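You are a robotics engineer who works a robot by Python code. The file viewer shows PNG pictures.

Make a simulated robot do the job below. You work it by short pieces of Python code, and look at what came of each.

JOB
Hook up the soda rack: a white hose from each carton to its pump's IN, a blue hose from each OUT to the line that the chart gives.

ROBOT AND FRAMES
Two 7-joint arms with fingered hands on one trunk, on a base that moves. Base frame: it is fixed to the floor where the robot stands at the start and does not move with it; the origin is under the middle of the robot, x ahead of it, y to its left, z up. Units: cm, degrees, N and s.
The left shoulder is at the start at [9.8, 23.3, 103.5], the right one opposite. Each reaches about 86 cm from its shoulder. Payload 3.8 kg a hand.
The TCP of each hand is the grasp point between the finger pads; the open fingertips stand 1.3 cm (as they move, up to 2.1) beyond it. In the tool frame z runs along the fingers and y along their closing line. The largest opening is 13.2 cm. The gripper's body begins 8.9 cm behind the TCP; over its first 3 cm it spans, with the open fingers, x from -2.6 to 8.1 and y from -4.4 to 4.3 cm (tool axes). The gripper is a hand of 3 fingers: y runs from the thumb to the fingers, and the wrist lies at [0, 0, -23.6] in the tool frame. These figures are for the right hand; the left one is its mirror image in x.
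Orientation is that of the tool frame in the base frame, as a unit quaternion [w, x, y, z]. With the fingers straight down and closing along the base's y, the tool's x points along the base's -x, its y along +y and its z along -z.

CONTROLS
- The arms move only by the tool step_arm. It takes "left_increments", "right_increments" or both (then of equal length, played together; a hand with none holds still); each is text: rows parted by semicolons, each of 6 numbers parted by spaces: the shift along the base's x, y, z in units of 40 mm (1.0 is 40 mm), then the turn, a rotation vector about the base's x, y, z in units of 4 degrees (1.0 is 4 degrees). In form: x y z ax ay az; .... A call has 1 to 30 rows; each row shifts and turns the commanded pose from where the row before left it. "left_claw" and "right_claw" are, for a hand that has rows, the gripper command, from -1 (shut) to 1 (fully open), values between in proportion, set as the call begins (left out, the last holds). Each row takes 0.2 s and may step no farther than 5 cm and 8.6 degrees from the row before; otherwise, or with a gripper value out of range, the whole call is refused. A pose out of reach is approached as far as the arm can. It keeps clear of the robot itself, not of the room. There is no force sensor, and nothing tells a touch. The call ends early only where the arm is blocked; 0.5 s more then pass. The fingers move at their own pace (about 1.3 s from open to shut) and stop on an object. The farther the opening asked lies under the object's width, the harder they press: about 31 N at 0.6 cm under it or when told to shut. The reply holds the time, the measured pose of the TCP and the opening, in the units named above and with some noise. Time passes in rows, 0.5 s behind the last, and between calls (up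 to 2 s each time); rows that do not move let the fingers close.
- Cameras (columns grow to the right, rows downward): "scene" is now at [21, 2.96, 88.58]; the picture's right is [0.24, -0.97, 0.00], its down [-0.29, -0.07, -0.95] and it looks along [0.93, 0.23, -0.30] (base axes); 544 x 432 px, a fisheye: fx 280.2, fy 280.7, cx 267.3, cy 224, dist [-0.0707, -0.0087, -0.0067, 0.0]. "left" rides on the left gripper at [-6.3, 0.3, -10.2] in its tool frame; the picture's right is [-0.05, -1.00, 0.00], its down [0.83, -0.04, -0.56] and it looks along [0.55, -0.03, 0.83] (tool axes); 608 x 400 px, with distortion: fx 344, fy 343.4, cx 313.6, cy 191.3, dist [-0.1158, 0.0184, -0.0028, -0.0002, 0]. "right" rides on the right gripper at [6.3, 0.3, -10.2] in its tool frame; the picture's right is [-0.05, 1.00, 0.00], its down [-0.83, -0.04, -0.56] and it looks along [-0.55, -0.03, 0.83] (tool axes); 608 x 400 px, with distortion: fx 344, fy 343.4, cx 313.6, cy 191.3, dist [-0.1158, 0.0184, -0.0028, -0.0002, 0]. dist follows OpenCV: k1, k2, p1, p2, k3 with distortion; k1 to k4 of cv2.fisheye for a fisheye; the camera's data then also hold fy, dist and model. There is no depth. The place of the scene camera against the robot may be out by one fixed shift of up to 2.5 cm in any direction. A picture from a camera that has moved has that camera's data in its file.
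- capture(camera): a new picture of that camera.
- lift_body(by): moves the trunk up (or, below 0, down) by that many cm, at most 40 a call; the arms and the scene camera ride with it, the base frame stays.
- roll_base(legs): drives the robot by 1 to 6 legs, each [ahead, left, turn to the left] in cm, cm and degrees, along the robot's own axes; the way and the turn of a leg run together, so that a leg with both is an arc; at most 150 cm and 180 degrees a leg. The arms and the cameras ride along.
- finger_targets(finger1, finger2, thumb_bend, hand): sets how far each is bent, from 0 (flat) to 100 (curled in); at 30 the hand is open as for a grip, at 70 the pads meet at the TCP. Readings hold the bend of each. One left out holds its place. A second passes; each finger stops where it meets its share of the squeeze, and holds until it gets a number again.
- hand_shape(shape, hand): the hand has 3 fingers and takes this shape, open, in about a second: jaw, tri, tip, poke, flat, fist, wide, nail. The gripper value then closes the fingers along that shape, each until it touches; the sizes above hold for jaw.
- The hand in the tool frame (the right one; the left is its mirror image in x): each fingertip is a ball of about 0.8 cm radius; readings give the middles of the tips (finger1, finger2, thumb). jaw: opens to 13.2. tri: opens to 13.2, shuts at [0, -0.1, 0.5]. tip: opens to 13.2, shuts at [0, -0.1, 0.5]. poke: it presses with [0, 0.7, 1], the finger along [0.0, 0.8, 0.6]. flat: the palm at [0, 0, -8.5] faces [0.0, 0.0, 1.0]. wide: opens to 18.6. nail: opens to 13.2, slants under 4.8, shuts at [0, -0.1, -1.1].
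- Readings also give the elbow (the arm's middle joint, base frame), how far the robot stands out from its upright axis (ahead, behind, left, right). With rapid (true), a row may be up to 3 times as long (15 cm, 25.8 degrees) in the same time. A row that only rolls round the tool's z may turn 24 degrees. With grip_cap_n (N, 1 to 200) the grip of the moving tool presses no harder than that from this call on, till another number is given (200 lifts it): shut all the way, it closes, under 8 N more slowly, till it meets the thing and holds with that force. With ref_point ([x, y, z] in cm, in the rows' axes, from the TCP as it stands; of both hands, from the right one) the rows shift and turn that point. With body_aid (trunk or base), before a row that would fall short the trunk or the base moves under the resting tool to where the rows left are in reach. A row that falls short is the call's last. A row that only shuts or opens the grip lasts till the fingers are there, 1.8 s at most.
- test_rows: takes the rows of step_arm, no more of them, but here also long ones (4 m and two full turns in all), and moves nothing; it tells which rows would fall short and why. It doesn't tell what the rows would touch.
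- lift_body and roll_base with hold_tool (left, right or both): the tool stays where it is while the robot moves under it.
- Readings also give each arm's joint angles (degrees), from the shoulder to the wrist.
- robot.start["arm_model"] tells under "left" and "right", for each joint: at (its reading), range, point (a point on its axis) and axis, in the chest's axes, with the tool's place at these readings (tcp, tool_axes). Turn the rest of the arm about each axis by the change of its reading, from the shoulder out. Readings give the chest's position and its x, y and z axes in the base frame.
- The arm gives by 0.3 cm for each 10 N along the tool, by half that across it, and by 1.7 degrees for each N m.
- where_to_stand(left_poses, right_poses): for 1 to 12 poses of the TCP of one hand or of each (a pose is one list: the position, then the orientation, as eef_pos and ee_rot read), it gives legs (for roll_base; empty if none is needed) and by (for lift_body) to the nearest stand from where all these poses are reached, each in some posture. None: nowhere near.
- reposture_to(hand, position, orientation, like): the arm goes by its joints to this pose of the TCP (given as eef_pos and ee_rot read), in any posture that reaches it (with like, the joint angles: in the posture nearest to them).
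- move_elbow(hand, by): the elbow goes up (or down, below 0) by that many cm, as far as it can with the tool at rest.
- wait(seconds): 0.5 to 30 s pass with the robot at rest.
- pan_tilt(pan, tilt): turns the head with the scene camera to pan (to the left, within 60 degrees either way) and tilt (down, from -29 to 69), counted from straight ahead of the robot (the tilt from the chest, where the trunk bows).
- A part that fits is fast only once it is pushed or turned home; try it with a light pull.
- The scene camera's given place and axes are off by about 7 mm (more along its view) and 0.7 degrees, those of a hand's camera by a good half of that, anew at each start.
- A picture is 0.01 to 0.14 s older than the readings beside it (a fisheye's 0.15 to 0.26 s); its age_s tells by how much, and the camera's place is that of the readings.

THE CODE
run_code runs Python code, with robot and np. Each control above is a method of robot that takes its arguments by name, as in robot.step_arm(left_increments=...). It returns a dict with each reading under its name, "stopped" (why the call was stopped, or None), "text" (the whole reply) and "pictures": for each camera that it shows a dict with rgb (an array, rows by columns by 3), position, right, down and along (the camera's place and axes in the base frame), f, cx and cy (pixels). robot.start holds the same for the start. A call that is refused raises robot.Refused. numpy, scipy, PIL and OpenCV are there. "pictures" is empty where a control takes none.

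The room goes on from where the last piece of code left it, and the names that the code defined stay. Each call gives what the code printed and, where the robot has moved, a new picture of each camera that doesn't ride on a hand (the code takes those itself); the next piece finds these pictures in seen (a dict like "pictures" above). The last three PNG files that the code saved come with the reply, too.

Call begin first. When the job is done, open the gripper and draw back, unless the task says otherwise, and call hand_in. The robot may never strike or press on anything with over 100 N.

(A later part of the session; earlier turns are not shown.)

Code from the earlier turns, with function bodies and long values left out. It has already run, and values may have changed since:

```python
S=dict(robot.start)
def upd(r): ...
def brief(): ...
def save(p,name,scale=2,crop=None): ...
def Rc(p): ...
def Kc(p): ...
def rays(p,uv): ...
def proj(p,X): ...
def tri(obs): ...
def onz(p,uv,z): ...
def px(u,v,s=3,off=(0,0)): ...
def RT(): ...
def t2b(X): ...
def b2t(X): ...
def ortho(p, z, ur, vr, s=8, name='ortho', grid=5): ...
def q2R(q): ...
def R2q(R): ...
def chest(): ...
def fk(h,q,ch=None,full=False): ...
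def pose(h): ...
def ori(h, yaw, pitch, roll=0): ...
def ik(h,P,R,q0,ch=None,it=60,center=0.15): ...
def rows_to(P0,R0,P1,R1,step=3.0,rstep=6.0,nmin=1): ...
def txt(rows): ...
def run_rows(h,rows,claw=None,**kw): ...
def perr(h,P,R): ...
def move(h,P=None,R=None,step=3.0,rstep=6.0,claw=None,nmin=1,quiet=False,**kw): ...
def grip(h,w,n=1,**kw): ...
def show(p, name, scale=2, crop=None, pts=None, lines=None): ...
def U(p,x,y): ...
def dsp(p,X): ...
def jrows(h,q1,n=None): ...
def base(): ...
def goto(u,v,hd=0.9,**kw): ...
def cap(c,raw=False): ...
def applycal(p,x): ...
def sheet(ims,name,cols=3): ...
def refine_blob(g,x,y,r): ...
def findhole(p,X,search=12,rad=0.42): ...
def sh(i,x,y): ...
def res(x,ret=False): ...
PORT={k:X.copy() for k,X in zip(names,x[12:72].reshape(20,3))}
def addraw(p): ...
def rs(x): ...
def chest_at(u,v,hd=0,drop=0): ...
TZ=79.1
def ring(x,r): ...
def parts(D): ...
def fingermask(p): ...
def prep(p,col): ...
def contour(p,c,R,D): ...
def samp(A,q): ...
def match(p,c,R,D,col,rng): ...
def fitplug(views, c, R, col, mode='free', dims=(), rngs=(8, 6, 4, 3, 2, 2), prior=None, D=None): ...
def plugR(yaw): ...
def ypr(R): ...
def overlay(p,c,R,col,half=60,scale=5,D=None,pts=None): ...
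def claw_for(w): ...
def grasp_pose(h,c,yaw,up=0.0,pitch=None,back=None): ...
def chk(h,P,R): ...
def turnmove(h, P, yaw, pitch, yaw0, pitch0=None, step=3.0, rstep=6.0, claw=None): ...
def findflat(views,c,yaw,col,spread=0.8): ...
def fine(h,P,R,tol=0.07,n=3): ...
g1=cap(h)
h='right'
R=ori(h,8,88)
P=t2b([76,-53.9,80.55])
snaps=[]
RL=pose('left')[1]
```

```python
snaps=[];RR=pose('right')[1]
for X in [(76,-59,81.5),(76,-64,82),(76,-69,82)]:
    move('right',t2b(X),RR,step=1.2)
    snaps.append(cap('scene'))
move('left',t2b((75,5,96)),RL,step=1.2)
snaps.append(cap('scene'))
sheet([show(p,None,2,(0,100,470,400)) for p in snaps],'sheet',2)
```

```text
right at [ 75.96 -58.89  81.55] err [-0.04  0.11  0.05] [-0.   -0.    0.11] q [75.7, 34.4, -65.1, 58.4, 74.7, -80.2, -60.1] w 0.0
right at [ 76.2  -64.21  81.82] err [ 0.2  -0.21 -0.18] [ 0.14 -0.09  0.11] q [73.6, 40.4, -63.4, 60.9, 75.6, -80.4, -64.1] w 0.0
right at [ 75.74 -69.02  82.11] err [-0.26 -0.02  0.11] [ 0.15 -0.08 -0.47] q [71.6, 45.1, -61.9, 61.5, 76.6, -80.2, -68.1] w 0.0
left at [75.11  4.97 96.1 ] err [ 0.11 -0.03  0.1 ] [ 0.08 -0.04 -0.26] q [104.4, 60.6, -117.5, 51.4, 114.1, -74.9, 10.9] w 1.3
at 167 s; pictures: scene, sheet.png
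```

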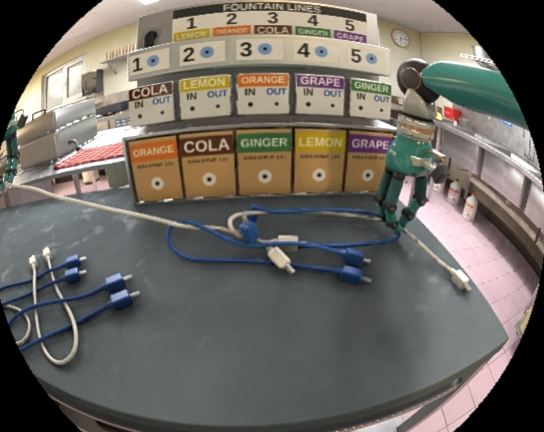

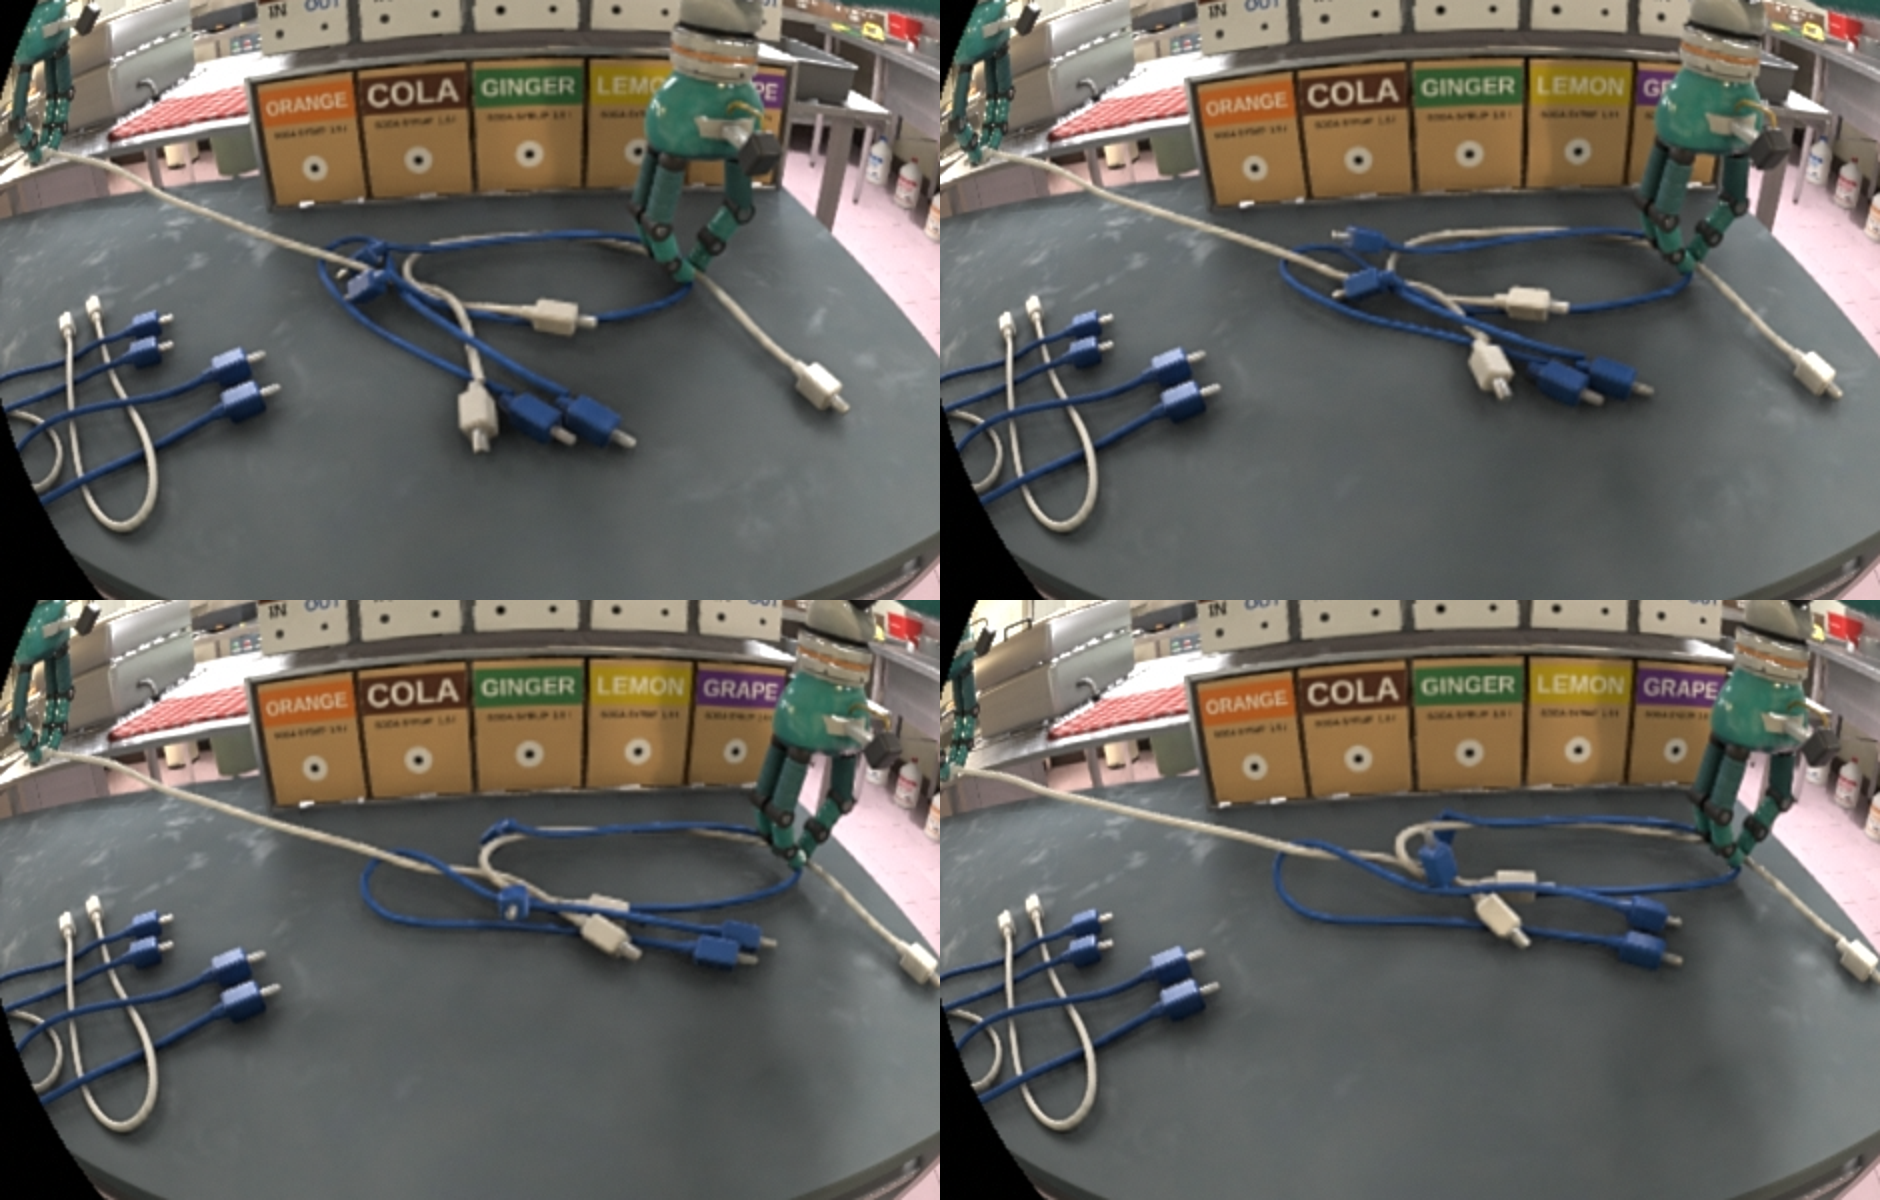

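```python
snaps=[]
for X in [(73,9,97),(71,12,99),(69,14,103),(68,15,108)]:
    move('left',t2b(X),RL,step=1.0)
    snaps.append(cap('scene'))
sheet([show(p,None,2,(0,100,470,400)) for p in snaps],'sheet',2)
```

```text
left at [72.84  9.18 96.8 ] err [-0.16  0.18 -0.2 ] [-0.14 -0.06  0.26] q [104.2, 66.2, -116.8, 53.1, 112.7, -75.1, 7.7] w 1.3
left at [71.09 11.71 99.08] err [ 0.09 -0.29  0.08] [-0.07 -0.08 -0.16] q [106.0, 71.0, -116.4, 55.1, 111.2, -76.9, 4.7] w 1.3
left at [ 69.02  14.17 103.04] err [0.02 0.17 0.04] [-0.07 -0.08 -0.16] q [111.2, 75.9, -118.3, 57.0, 110.7, -80.2, 2.1] w 1.3
left at [ 68.05  15.01 108.02] err [0.05 0.01 0.02] [-0.08  0.04  0.26] q [115.6, 77.6, -116.6, 55.0, 109.0, -86.7, 0.0] w 1.31
at 175 s; pictures: scene, sheet.png
```

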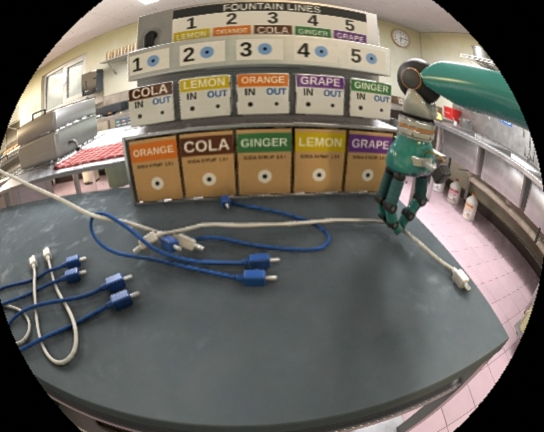

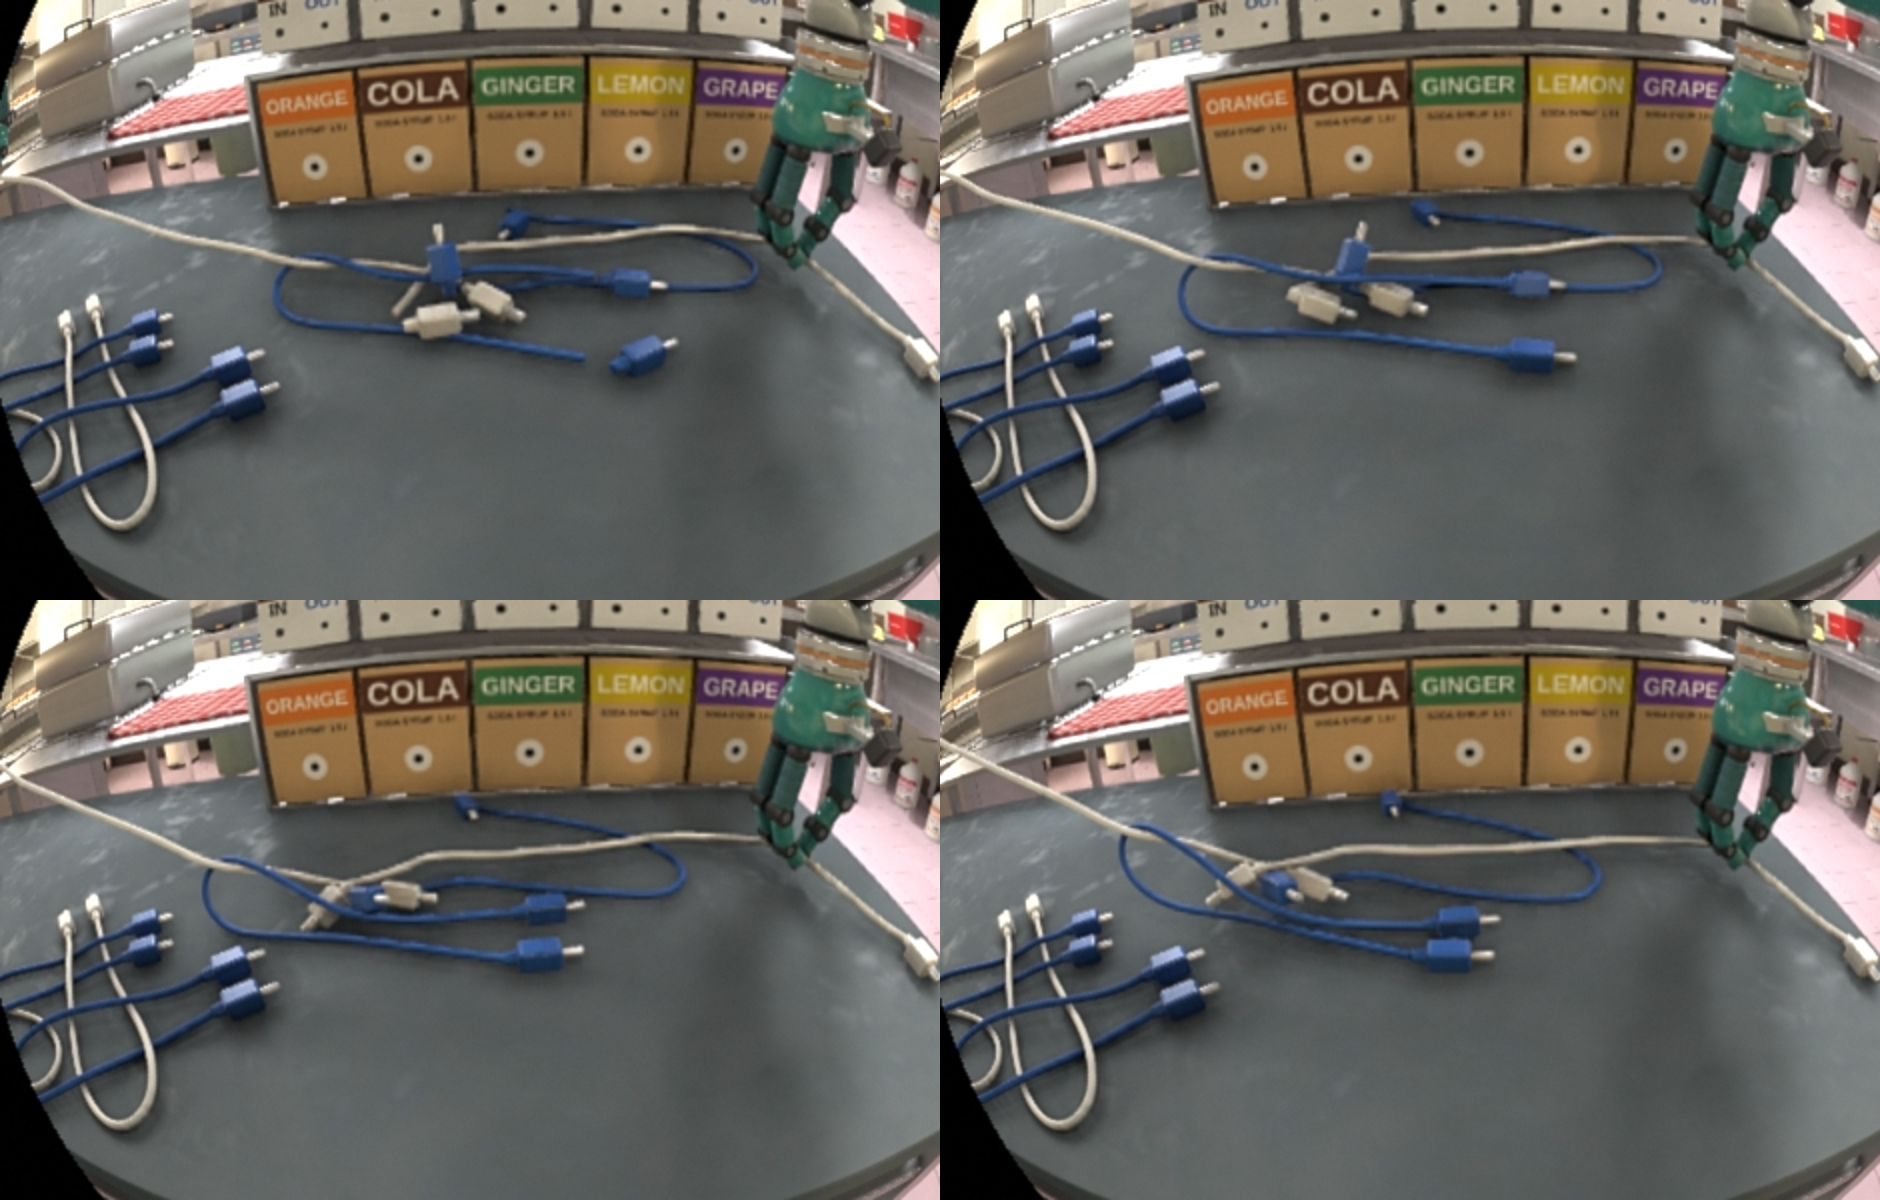

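```python
upd(robot.pan_tilt(pan=20,tilt=30))
p0=cap('scene');show(p0,'s0',5,(120,150,400,320))
snaps=[]
for X in [(68,14,114),(68,12,120)]:
    P=t2b(X);print(chk('left',P,RL))
    move('left',P,RL,step=1.0)
    snaps.append(cap('scene'))
sheet([show(p,None,2,(0,40,470,400)) for p in snaps],'sheet',2)
```

```text
(array([ 114.,   77., -101.,   50.,  100.,  -98.,   -1.]), 0.0, 17)
left at [ 67.88  13.85 114.06] err [-0.12 -0.15  0.06] [-0.08  0.04  0.26] q [121.1, 75.3, -116.5, 50.1, 108.7, -93.9, -2.1] w 1.31
(array([ 121.,   72., -103.,   43.,  100., -105.,   -4.]), 0.0, 10)
left at [ 68.24  12.2  120.06] err [0.24 0.2  0.06] [ 0.38  0.17 -0.06] q [127.2, 71.2, -118.1, 43.6, 109.2, -100.6, -4.7] w 1.3
at 181 s; pictures: scene, s0.png, sheet.png
```

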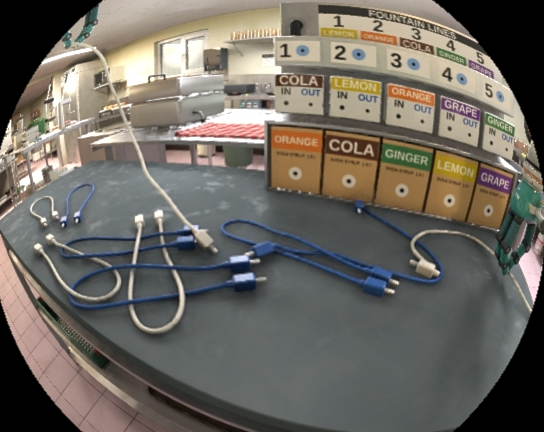

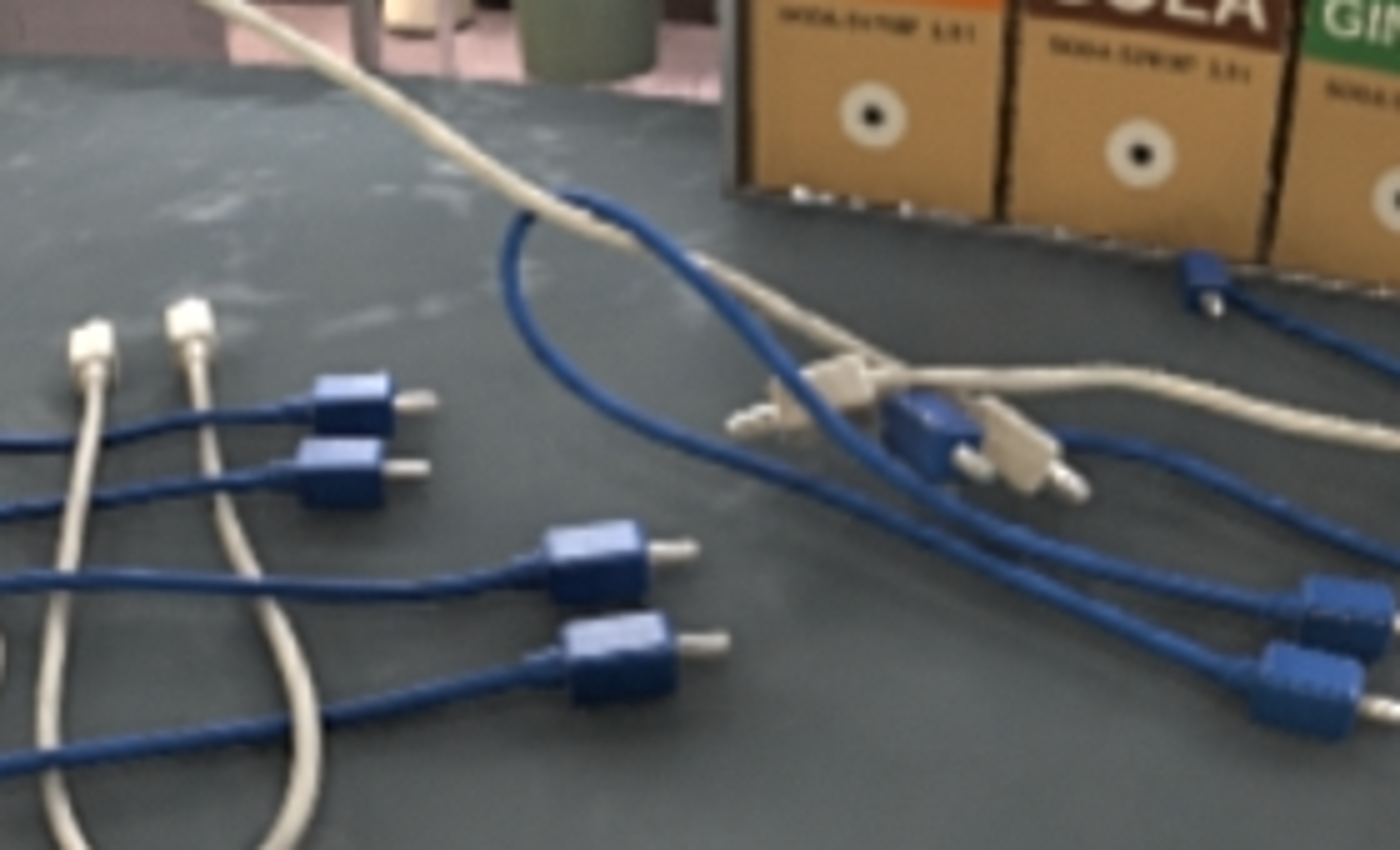

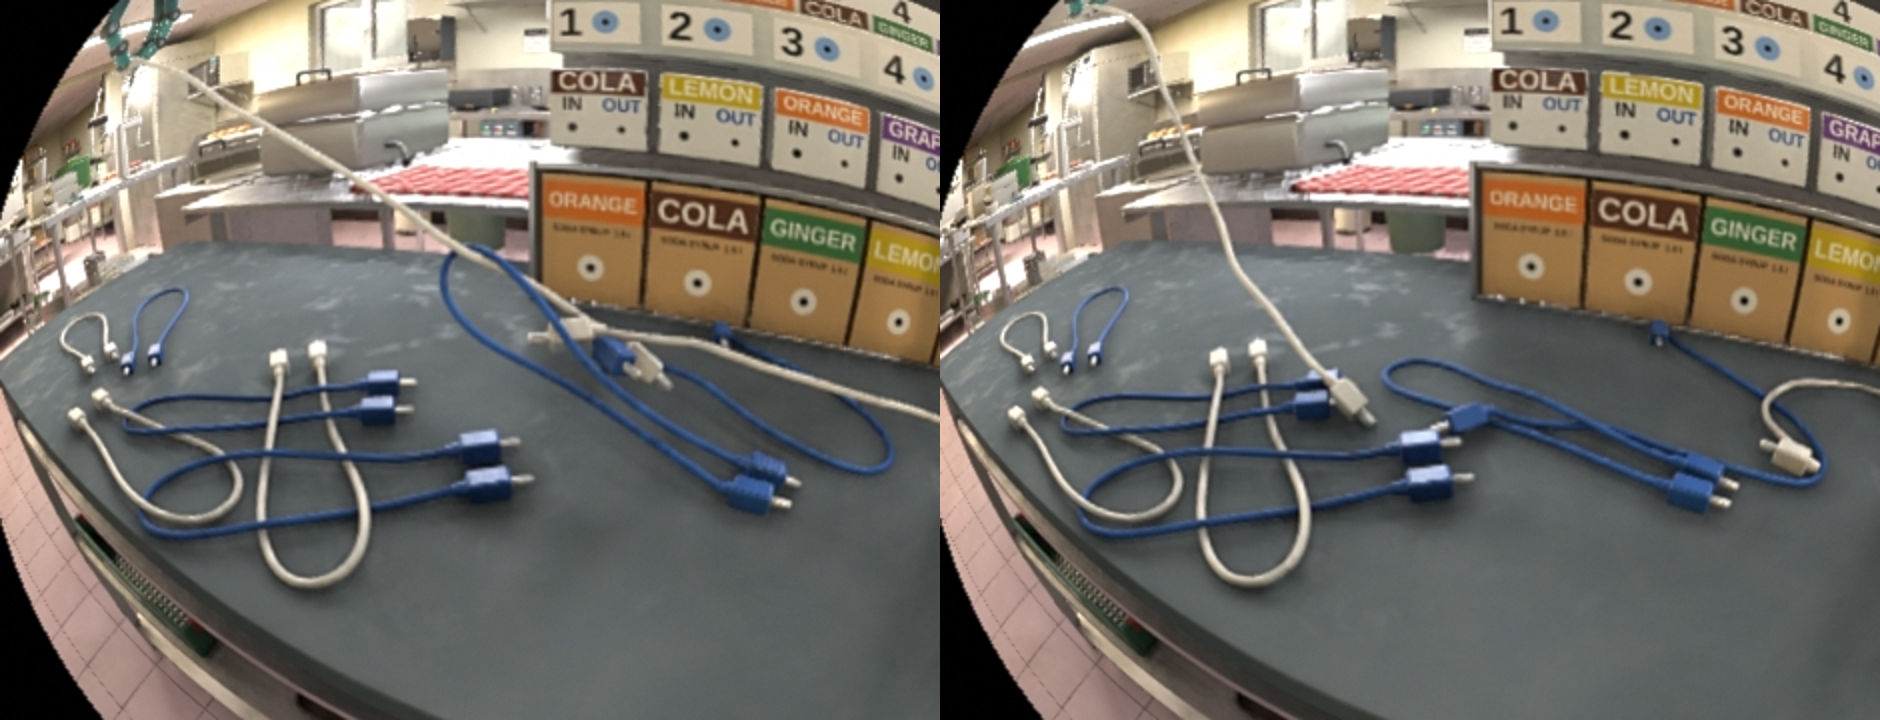

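```python
upd(robot.wait(seconds=1.5))
p0=cap('scene');show(p0,'s0',3)
upd(robot.pan_tilt(pan=-5,tilt=30))
p1=cap('scene');show(p1,'s1',4,(60,150,520,360))
show(cap('left'),'l',1.5)
print(S['left_fingertips'])
```

```text
[[-1.19, 1.05, 0.38], [1.16, 1.37, 0.59], [0.0, -1.31, 0.18]]
at 184 s; pictures: scene, s0.png, s1.png, l.png
```

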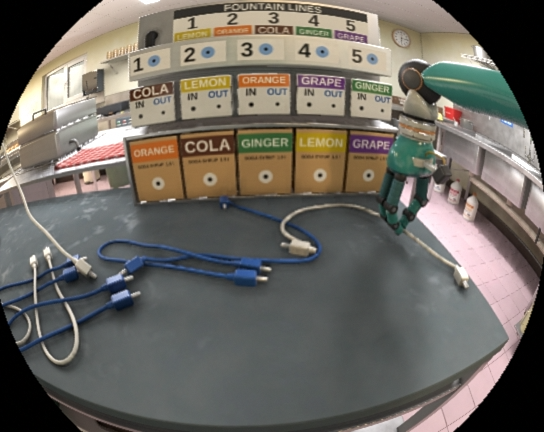

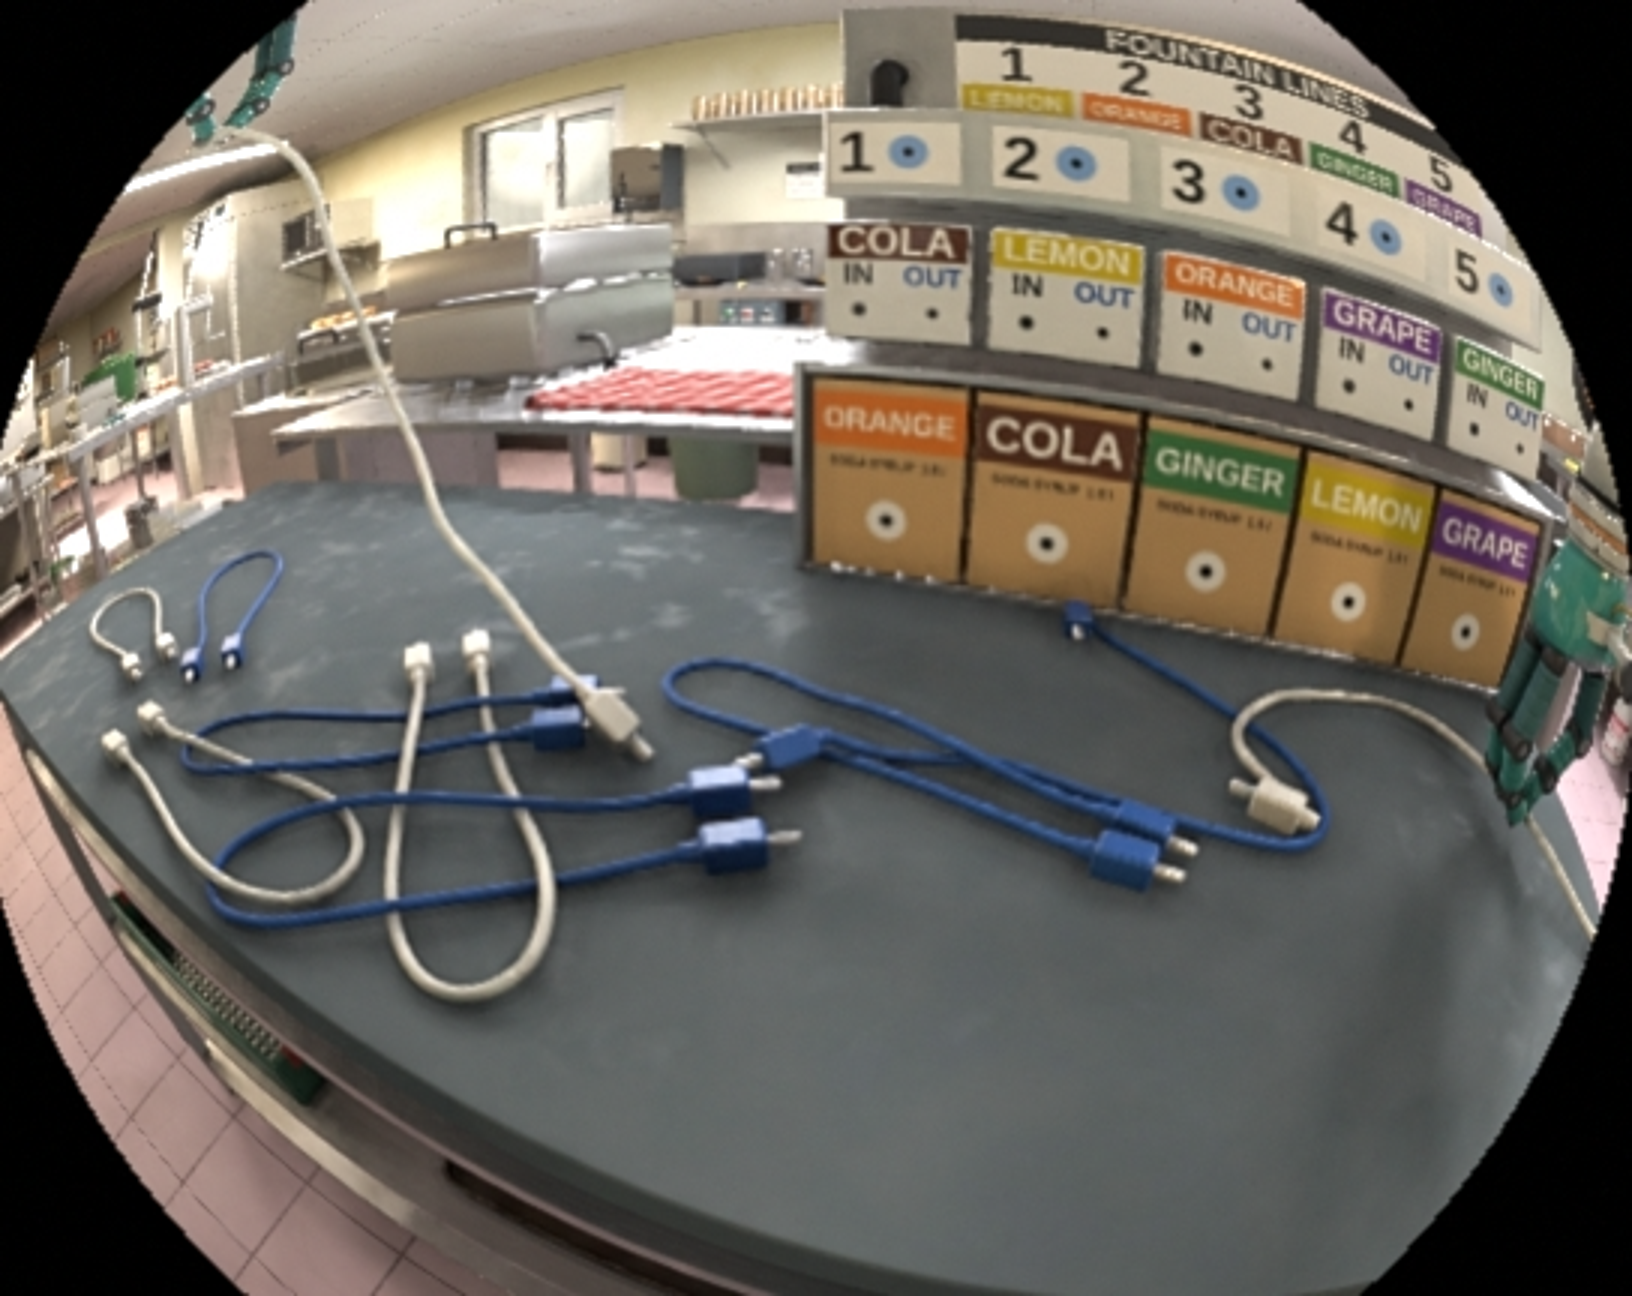

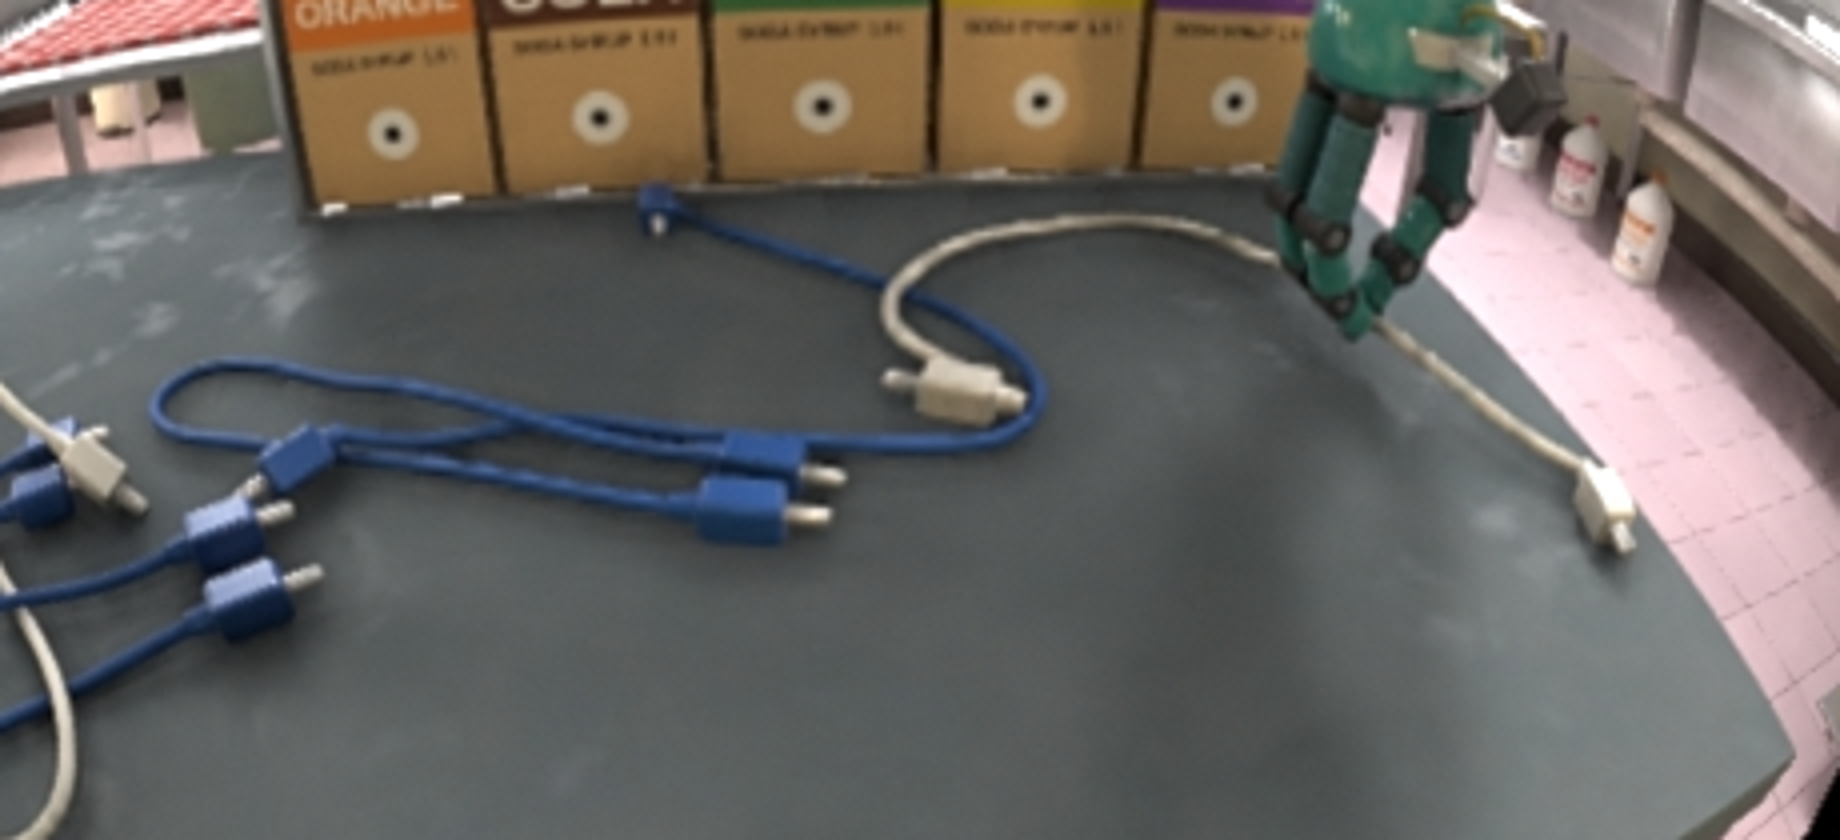

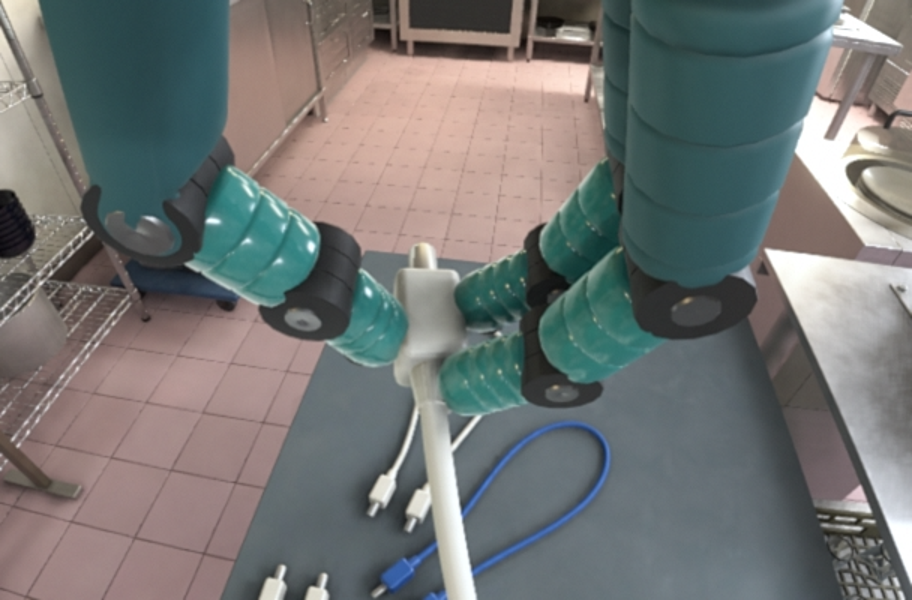

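```python
h='right'
move(h,t2b([79,-63,80.6]),RR,step=1.0)
grip(h,claw_for(3),grip_cap_n=200)
move(h,t2b([79,-63,88]),RR,step=1.5)
move(h,t2b([72,-50,86]),ori(h,0,85),claw=1)
grip(h,1)
g1=cap(h);show(g1,'g1',2)
move(h,t2b([78,-48,86]),ori(h,30,80),claw=1)
g2=cap(h);show(g2,'g2',2)
```

```text
right at [ 79.15 -63.05  80.44] err [ 0.15 -0.05 -0.16] [0.19 0.16 0.23] q [77.1, 31.5, -63.8, 42.9, 76.1, -78.3, -72.7] w 0.0
right at [ 79.12 -62.95  87.88] err [ 0.12  0.05 -0.12] [0.08 0.14 0.11] q [81.1, 36.7, -61.2, 51.3, 77.2, -86.0, -68.7] w 3.21
right at [ 72.01 -50.01  86.08] err [ 0.01 -0.01  0.08] [-0.49  0.16  0.02] q [78.9, 31.3, -64.6, 73.2, 70.9, -86.6, -34.1] w 13.03
right at [ 77.91 -48.01  86.06] err [-0.09 -0.01  0.06] [0.26 0.05 0.12] q [81.7, 25.8, -64.2, 56.9, 72.6, -77.4, -74.0] w 13.02
at 192 s; pictures: scene, g1.png, g2.png
```

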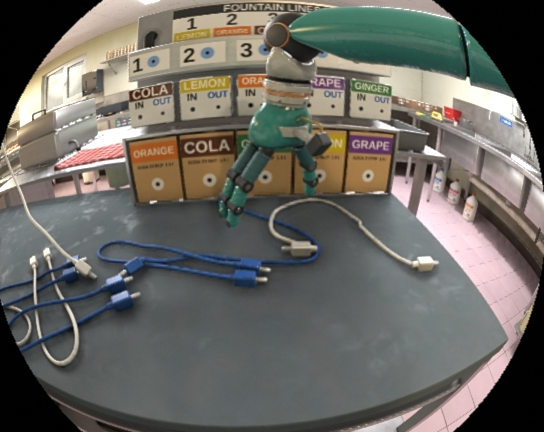

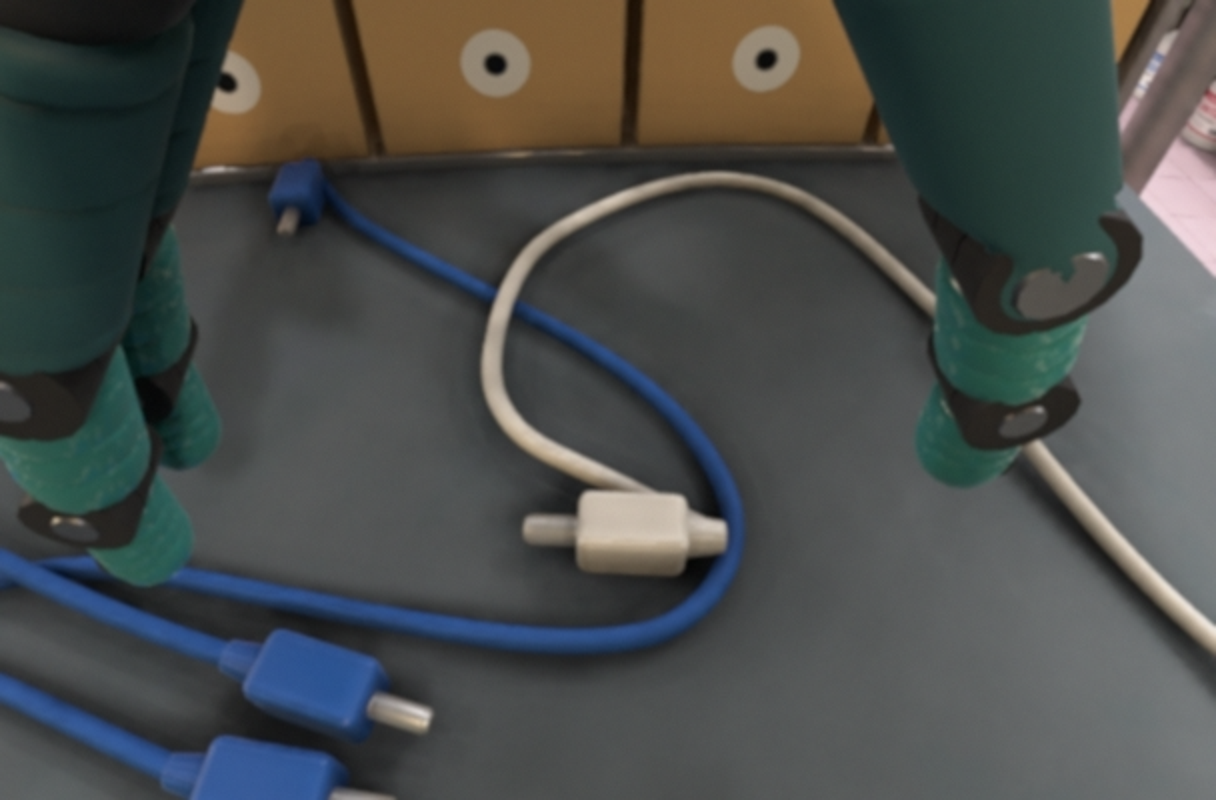

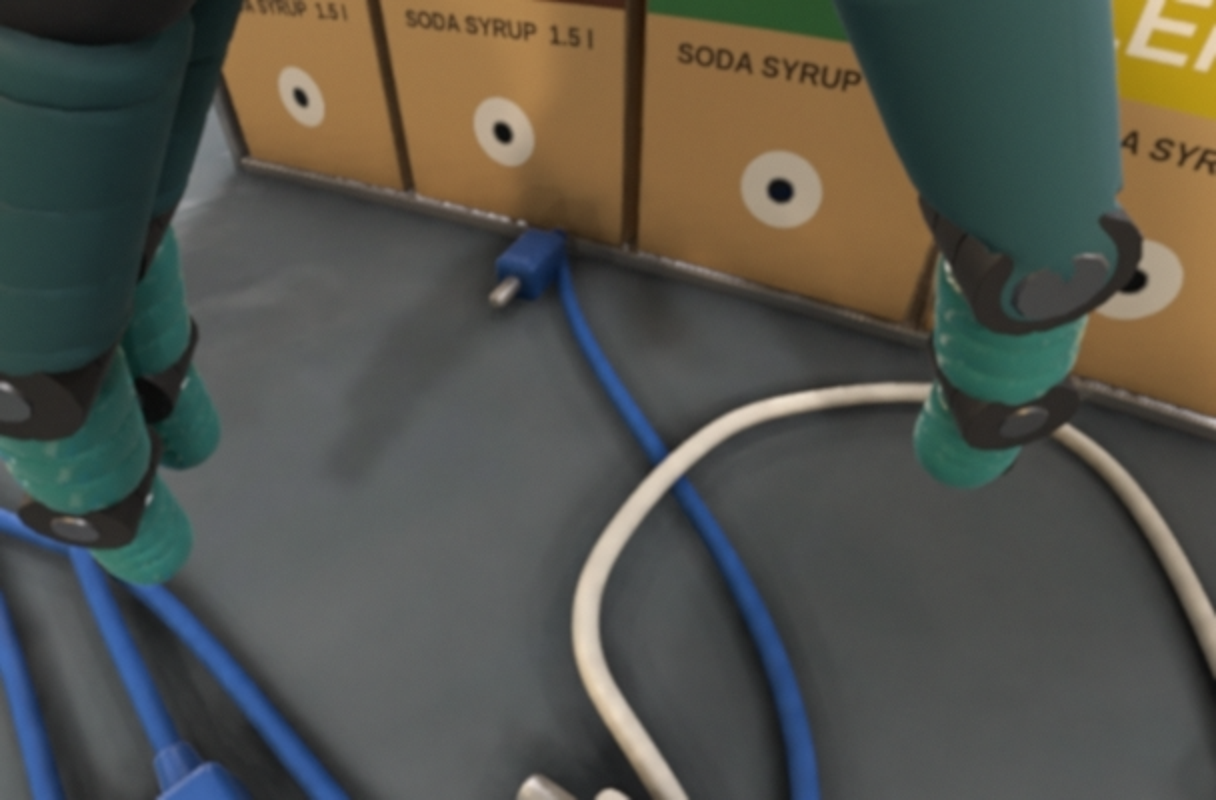

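```python
move('right',t2b([62,-68,102]),ori('right',0,70),claw=0)
h='left'
P=t2b([68,4,135]);R=ori(h,50,45);print(chk(h,P,R))
move(h,t2b([68,2,126]),ori(h,80,65),step=1.5,rstep=4)
move(h,P,R,step=1.5,rstep=4)
upd(robot.pan_tilt(pan=30,tilt=15))
upd(robot.wait(seconds=1.5))
show(cap('scene'),'s0',2)
goto(27,-44,0)
brief()
```

```text
right at [ 61.98 -68.08 101.92] err [-0.02 -0.08 -0.08] [ 0.03 -0.07  0.07] q [74.0, 78.1, -50.8, 124.3, 79.9, -86.8, -26.5] w 6.63
(array([ 140.,   82.,  -98.,   84.,   77., -101.,  -21.]), 0.0, 14)
left at [ 68.07   2.04 126.16] err [0.07 0.04 0.16] [-0.34 -0.21 -0.46] q [140.1, 69.6, -117.4, 66.9, 101.3, -102.8, 1.8] w 1.3
left at [ 67.9    3.83 134.92] err [-0.1  -0.17 -0.08] [ 0.03 -0.28  0.32] q [155.6, 80.5, -118.5, 85.2, 83.7, -94.4, -19.4] w 1.3
base [ 20.42 -43.     0.3 ] stopped in leg 1: the robot was blocked (the scanner: something stands in the base's way); the commanded pose is now the measured one
t 206.4
stopped stopped in leg 1: the robot was blocked (the scanner: something stands in the base's way); the commanded pose is now the measured one
left_eef_pos [66.16, 25.65, 134.83]
left_ee_rot [-0.216, 0.761, 0.523, 0.317]
left_gripper_width 1.3
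left_joint angles [155.6, 80.5, -118.6, 85.2, 83.8, -94.5, -19.3]
right_eef_pos [83.38, -44.3, 101.88]
right_ee_rot [0.172, -0.159, 0.972, 0.027]
right_gripper_width 6.63
right_joint angles [74.8, 78.7, -50.1, 124.9, 80.4, -87.3, -26.3]
robot x, y, heading [32.95, -34.36, 18.7]
trunk travel left (down, up) [-47.1, 1.1]
chest position [31.9, -34.94, 117.48]
chest axes [[0.9334, 0.3144, -0.1732], [-0.3192, 0.9477, 0.0], [0.1641, 0.0553, 0.9849]]
stands out [54.6, 28.0, 53.0, 57.1]
at 206 s; pictures: scene, s0.png
```

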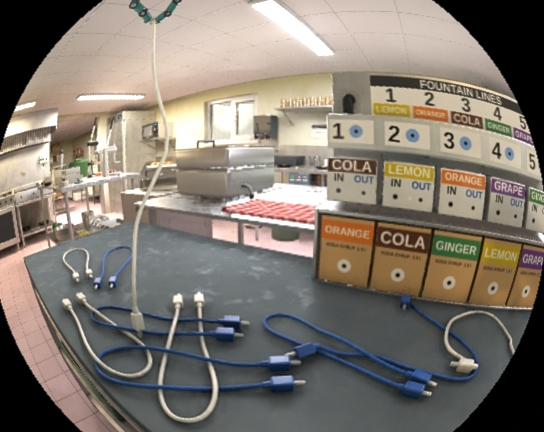

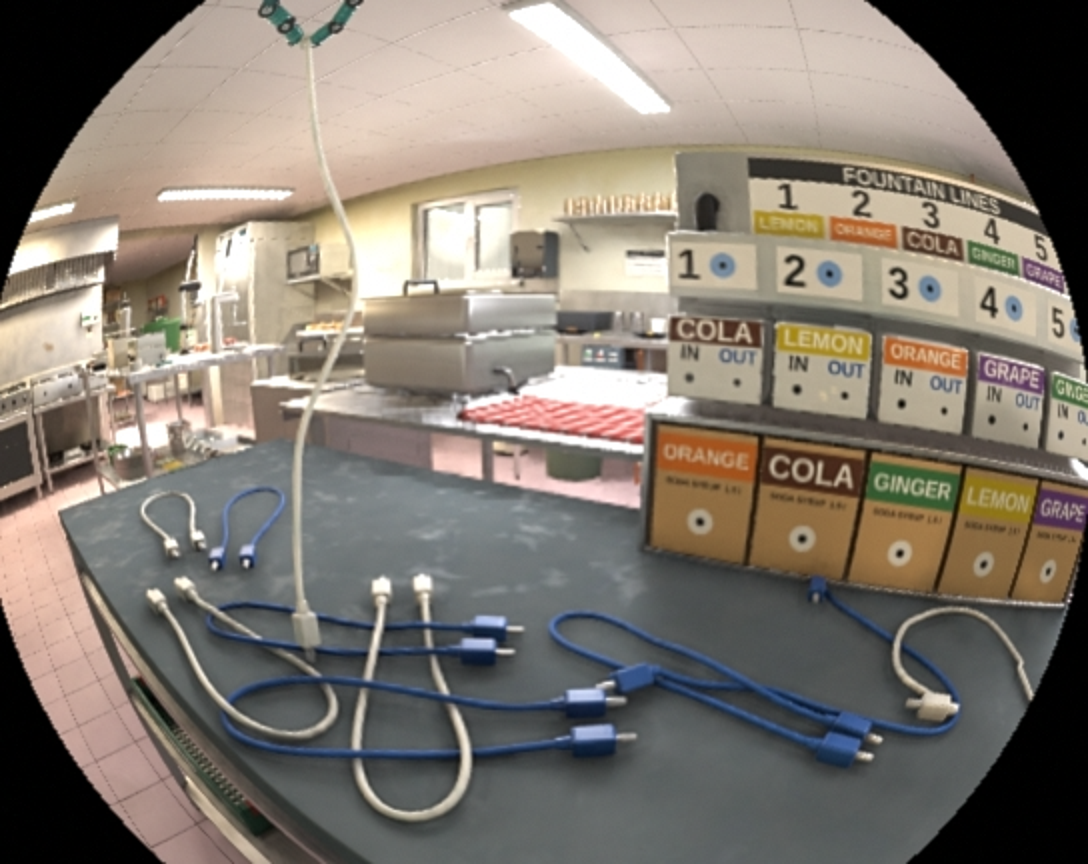

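```python
for hd in (0,-20,-30,-45):
  for k,drop in [('C3',0),('C3',12),('I3',0),('I3',8),('L3',0)]:
    X=b2t(PORT[k]);R=ori('left',0,78);P=PORT[k]-t2b([2,0,0])-0.45*R[:,2]
    o=[]
    for dv in (0,10,20,30,40):
        q,e,m=ik('left',P,R,[100,40,-80,60,90,-80,-30],chest_at(19.5,X[1]-dv,hd,drop),it=40)
        o.append('%d:%s'%(dv,'x' if e>0.1 else 'e%d m%d'%(q[3],m)))
    print(hd,k,drop,o)
```

```text
0 C3 0 ['0:x', '10:x', '20:x', '30:x', '40:x']
0 C3 12 ['0:x', '10:e43 m34', '20:e51 m35', '30:e50 m35', '40:e37 m35']
0 I3 0 ['0:x', '10:x', '20:x', '30:x', '40:x']
0 I3 8 ['0:x', '10:x', '20:x', '30:x', '40:x']
0 L3 0 ['0:x', '10:x', '20:x', '30:x', '40:x']
-20 C3 0 ['0:e37 m35', '10:e54 m47', '20:e59 m49', '30:e56 m52', '40:e43 m41']
-20 C3 12 ['0:e69 m34', '10:e78 m35', '20:e81 m38', '30:e77 m41', '40:e67 m43']
-20 I3 0 ['0:e36 m33', '10:e53 m34', '20:e58 m36', '30:e55 m37', '40:e41 m36']
-20 I3 8 ['0:e52 m25', '10:e64 m26', '20:e67 m27', '30:e63 m28', '40:e51 m28']
-20 L3 0 ['0:x', '10:e32 m23', '20:e40 m24', '30:e35 m24', '40:x']
-30 C3 0 ['0:e60 m46', '10:e70 m50', '20:e72 m54', '30:e68 m59', '40:e57 m54']
-30 C3 12 ['0:e83 m35', '10:e89 m38', '20:e90 m43', '30:e85 m37', '40:e73 m33']
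-30 I3 0 ['0:e59 m34', '10:e69 m36', '20:e72 m38', '30:e68 m41', '40:e55 m42']
-30 I3 8 ['0:e69 m26', '10:e77 m27', '20:e78 m28', '30:e72 m30', '40:e59 m32']
-30 L3 0 ['0:e43 m23', '10:e56 m24', '20:e59 m25', '30:e54 m25', '40:e37 m24']
-45 C3 0 ['0:e80 m52', '10:e86 m54', '20:e86 m44', '30:e80 m39', '40:e67 m20']
-45 C3 12 ['0:e97 m40', '10:e100 m31', '20:e98 m21', '30:e89 m15', '40:e74 m13']
-45 I3 0 ['0:e80 m37', '10:e86 m41', '20:e85 m36', '30:e79 m29', '40:e65 m27']
-45 I3 8 ['0:e85 m26', '10:e89 m30', '20:e87 m25', '30:e79 m18', '40:e64 m17']
-45 L3 0 ['0:e68 m24', '10:e75 m24', '20:e74 m27', '30:e67 m29', '40:e51 m30']
at 206 s; pictures: none, as the robot has not moved
```

```python
h='left'
snaps=[]
for X,yaw,pit in [((84,4,135),45,25),((86,4,126),50,35),((84,-4,112),45,50),((80,-16,100),25,65),((76,-28,92),0,78)]:
    P=t2b(X);R=ori(h,yaw,pit);print(chk(h,P,R))
    move(h,P,R,step=1.5,rstep=4)
    snaps.append(cap('scene'))
sheet([show(p,None,1.6,(0,0,500,400)) for p in snaps[:4]],'sheet',2)
```

```text
(array([130.,  73., -98.,  75.,  57., -81., -20.]), 0.0, 34)
left at [ 83.91   4.02 135.05] err [-0.09  0.02  0.05] [ 0.19  0.01 -0.41] q [137.6, 70.5, -114.3, 75.0, 63.9, -74.3, -15.7] w 1.3
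(array([121.,  67., -98.,  68.,  63., -81., -15.]), 0.0, 34)
left at [ 85.96   3.99 126.13] err [-0.04 -0.01  0.13] [ 0.    0.14 -0.02] q [128.9, 64.7, -113.9, 67.0, 71.8, -74.8, -13.2] w 1.3
(array([113.,  66., -98.,  80.,  73., -79.,  -6.]), 0.0, 36)
left at [ 84.18  -3.93 111.83] err [ 0.18  0.07 -0.17] [0.09 0.03 0.18] q [119.5, 64.0, -110.3, 78.7, 79.1, -72.8, -4.9] w 1.3
(array([104.,  62., -96.,  90.,  81., -69., -12.]), 0.0, 46)
left at [ 79.94 -16.18 100.24] err [-0.06 -0.18  0.24] [-0.1   0.24 -0.01] q [112.2, 61.0, -107.7, 90.2, 86.5, -63.0, -11.2] w 1.3
(array([ 99.,  50., -94.,  87.,  90., -66., -32.]), 0.0, 49)
left at [ 75.99 -28.03  91.85] err [-0.01 -0.03 -0.15] [-0.33 -0.04  0.21] q [104.8, 49.7, -103.2, 87.7, 94.9, -59.5, -31.2] w 1.28
at 219 s; pictures: scene, sheet.png
```

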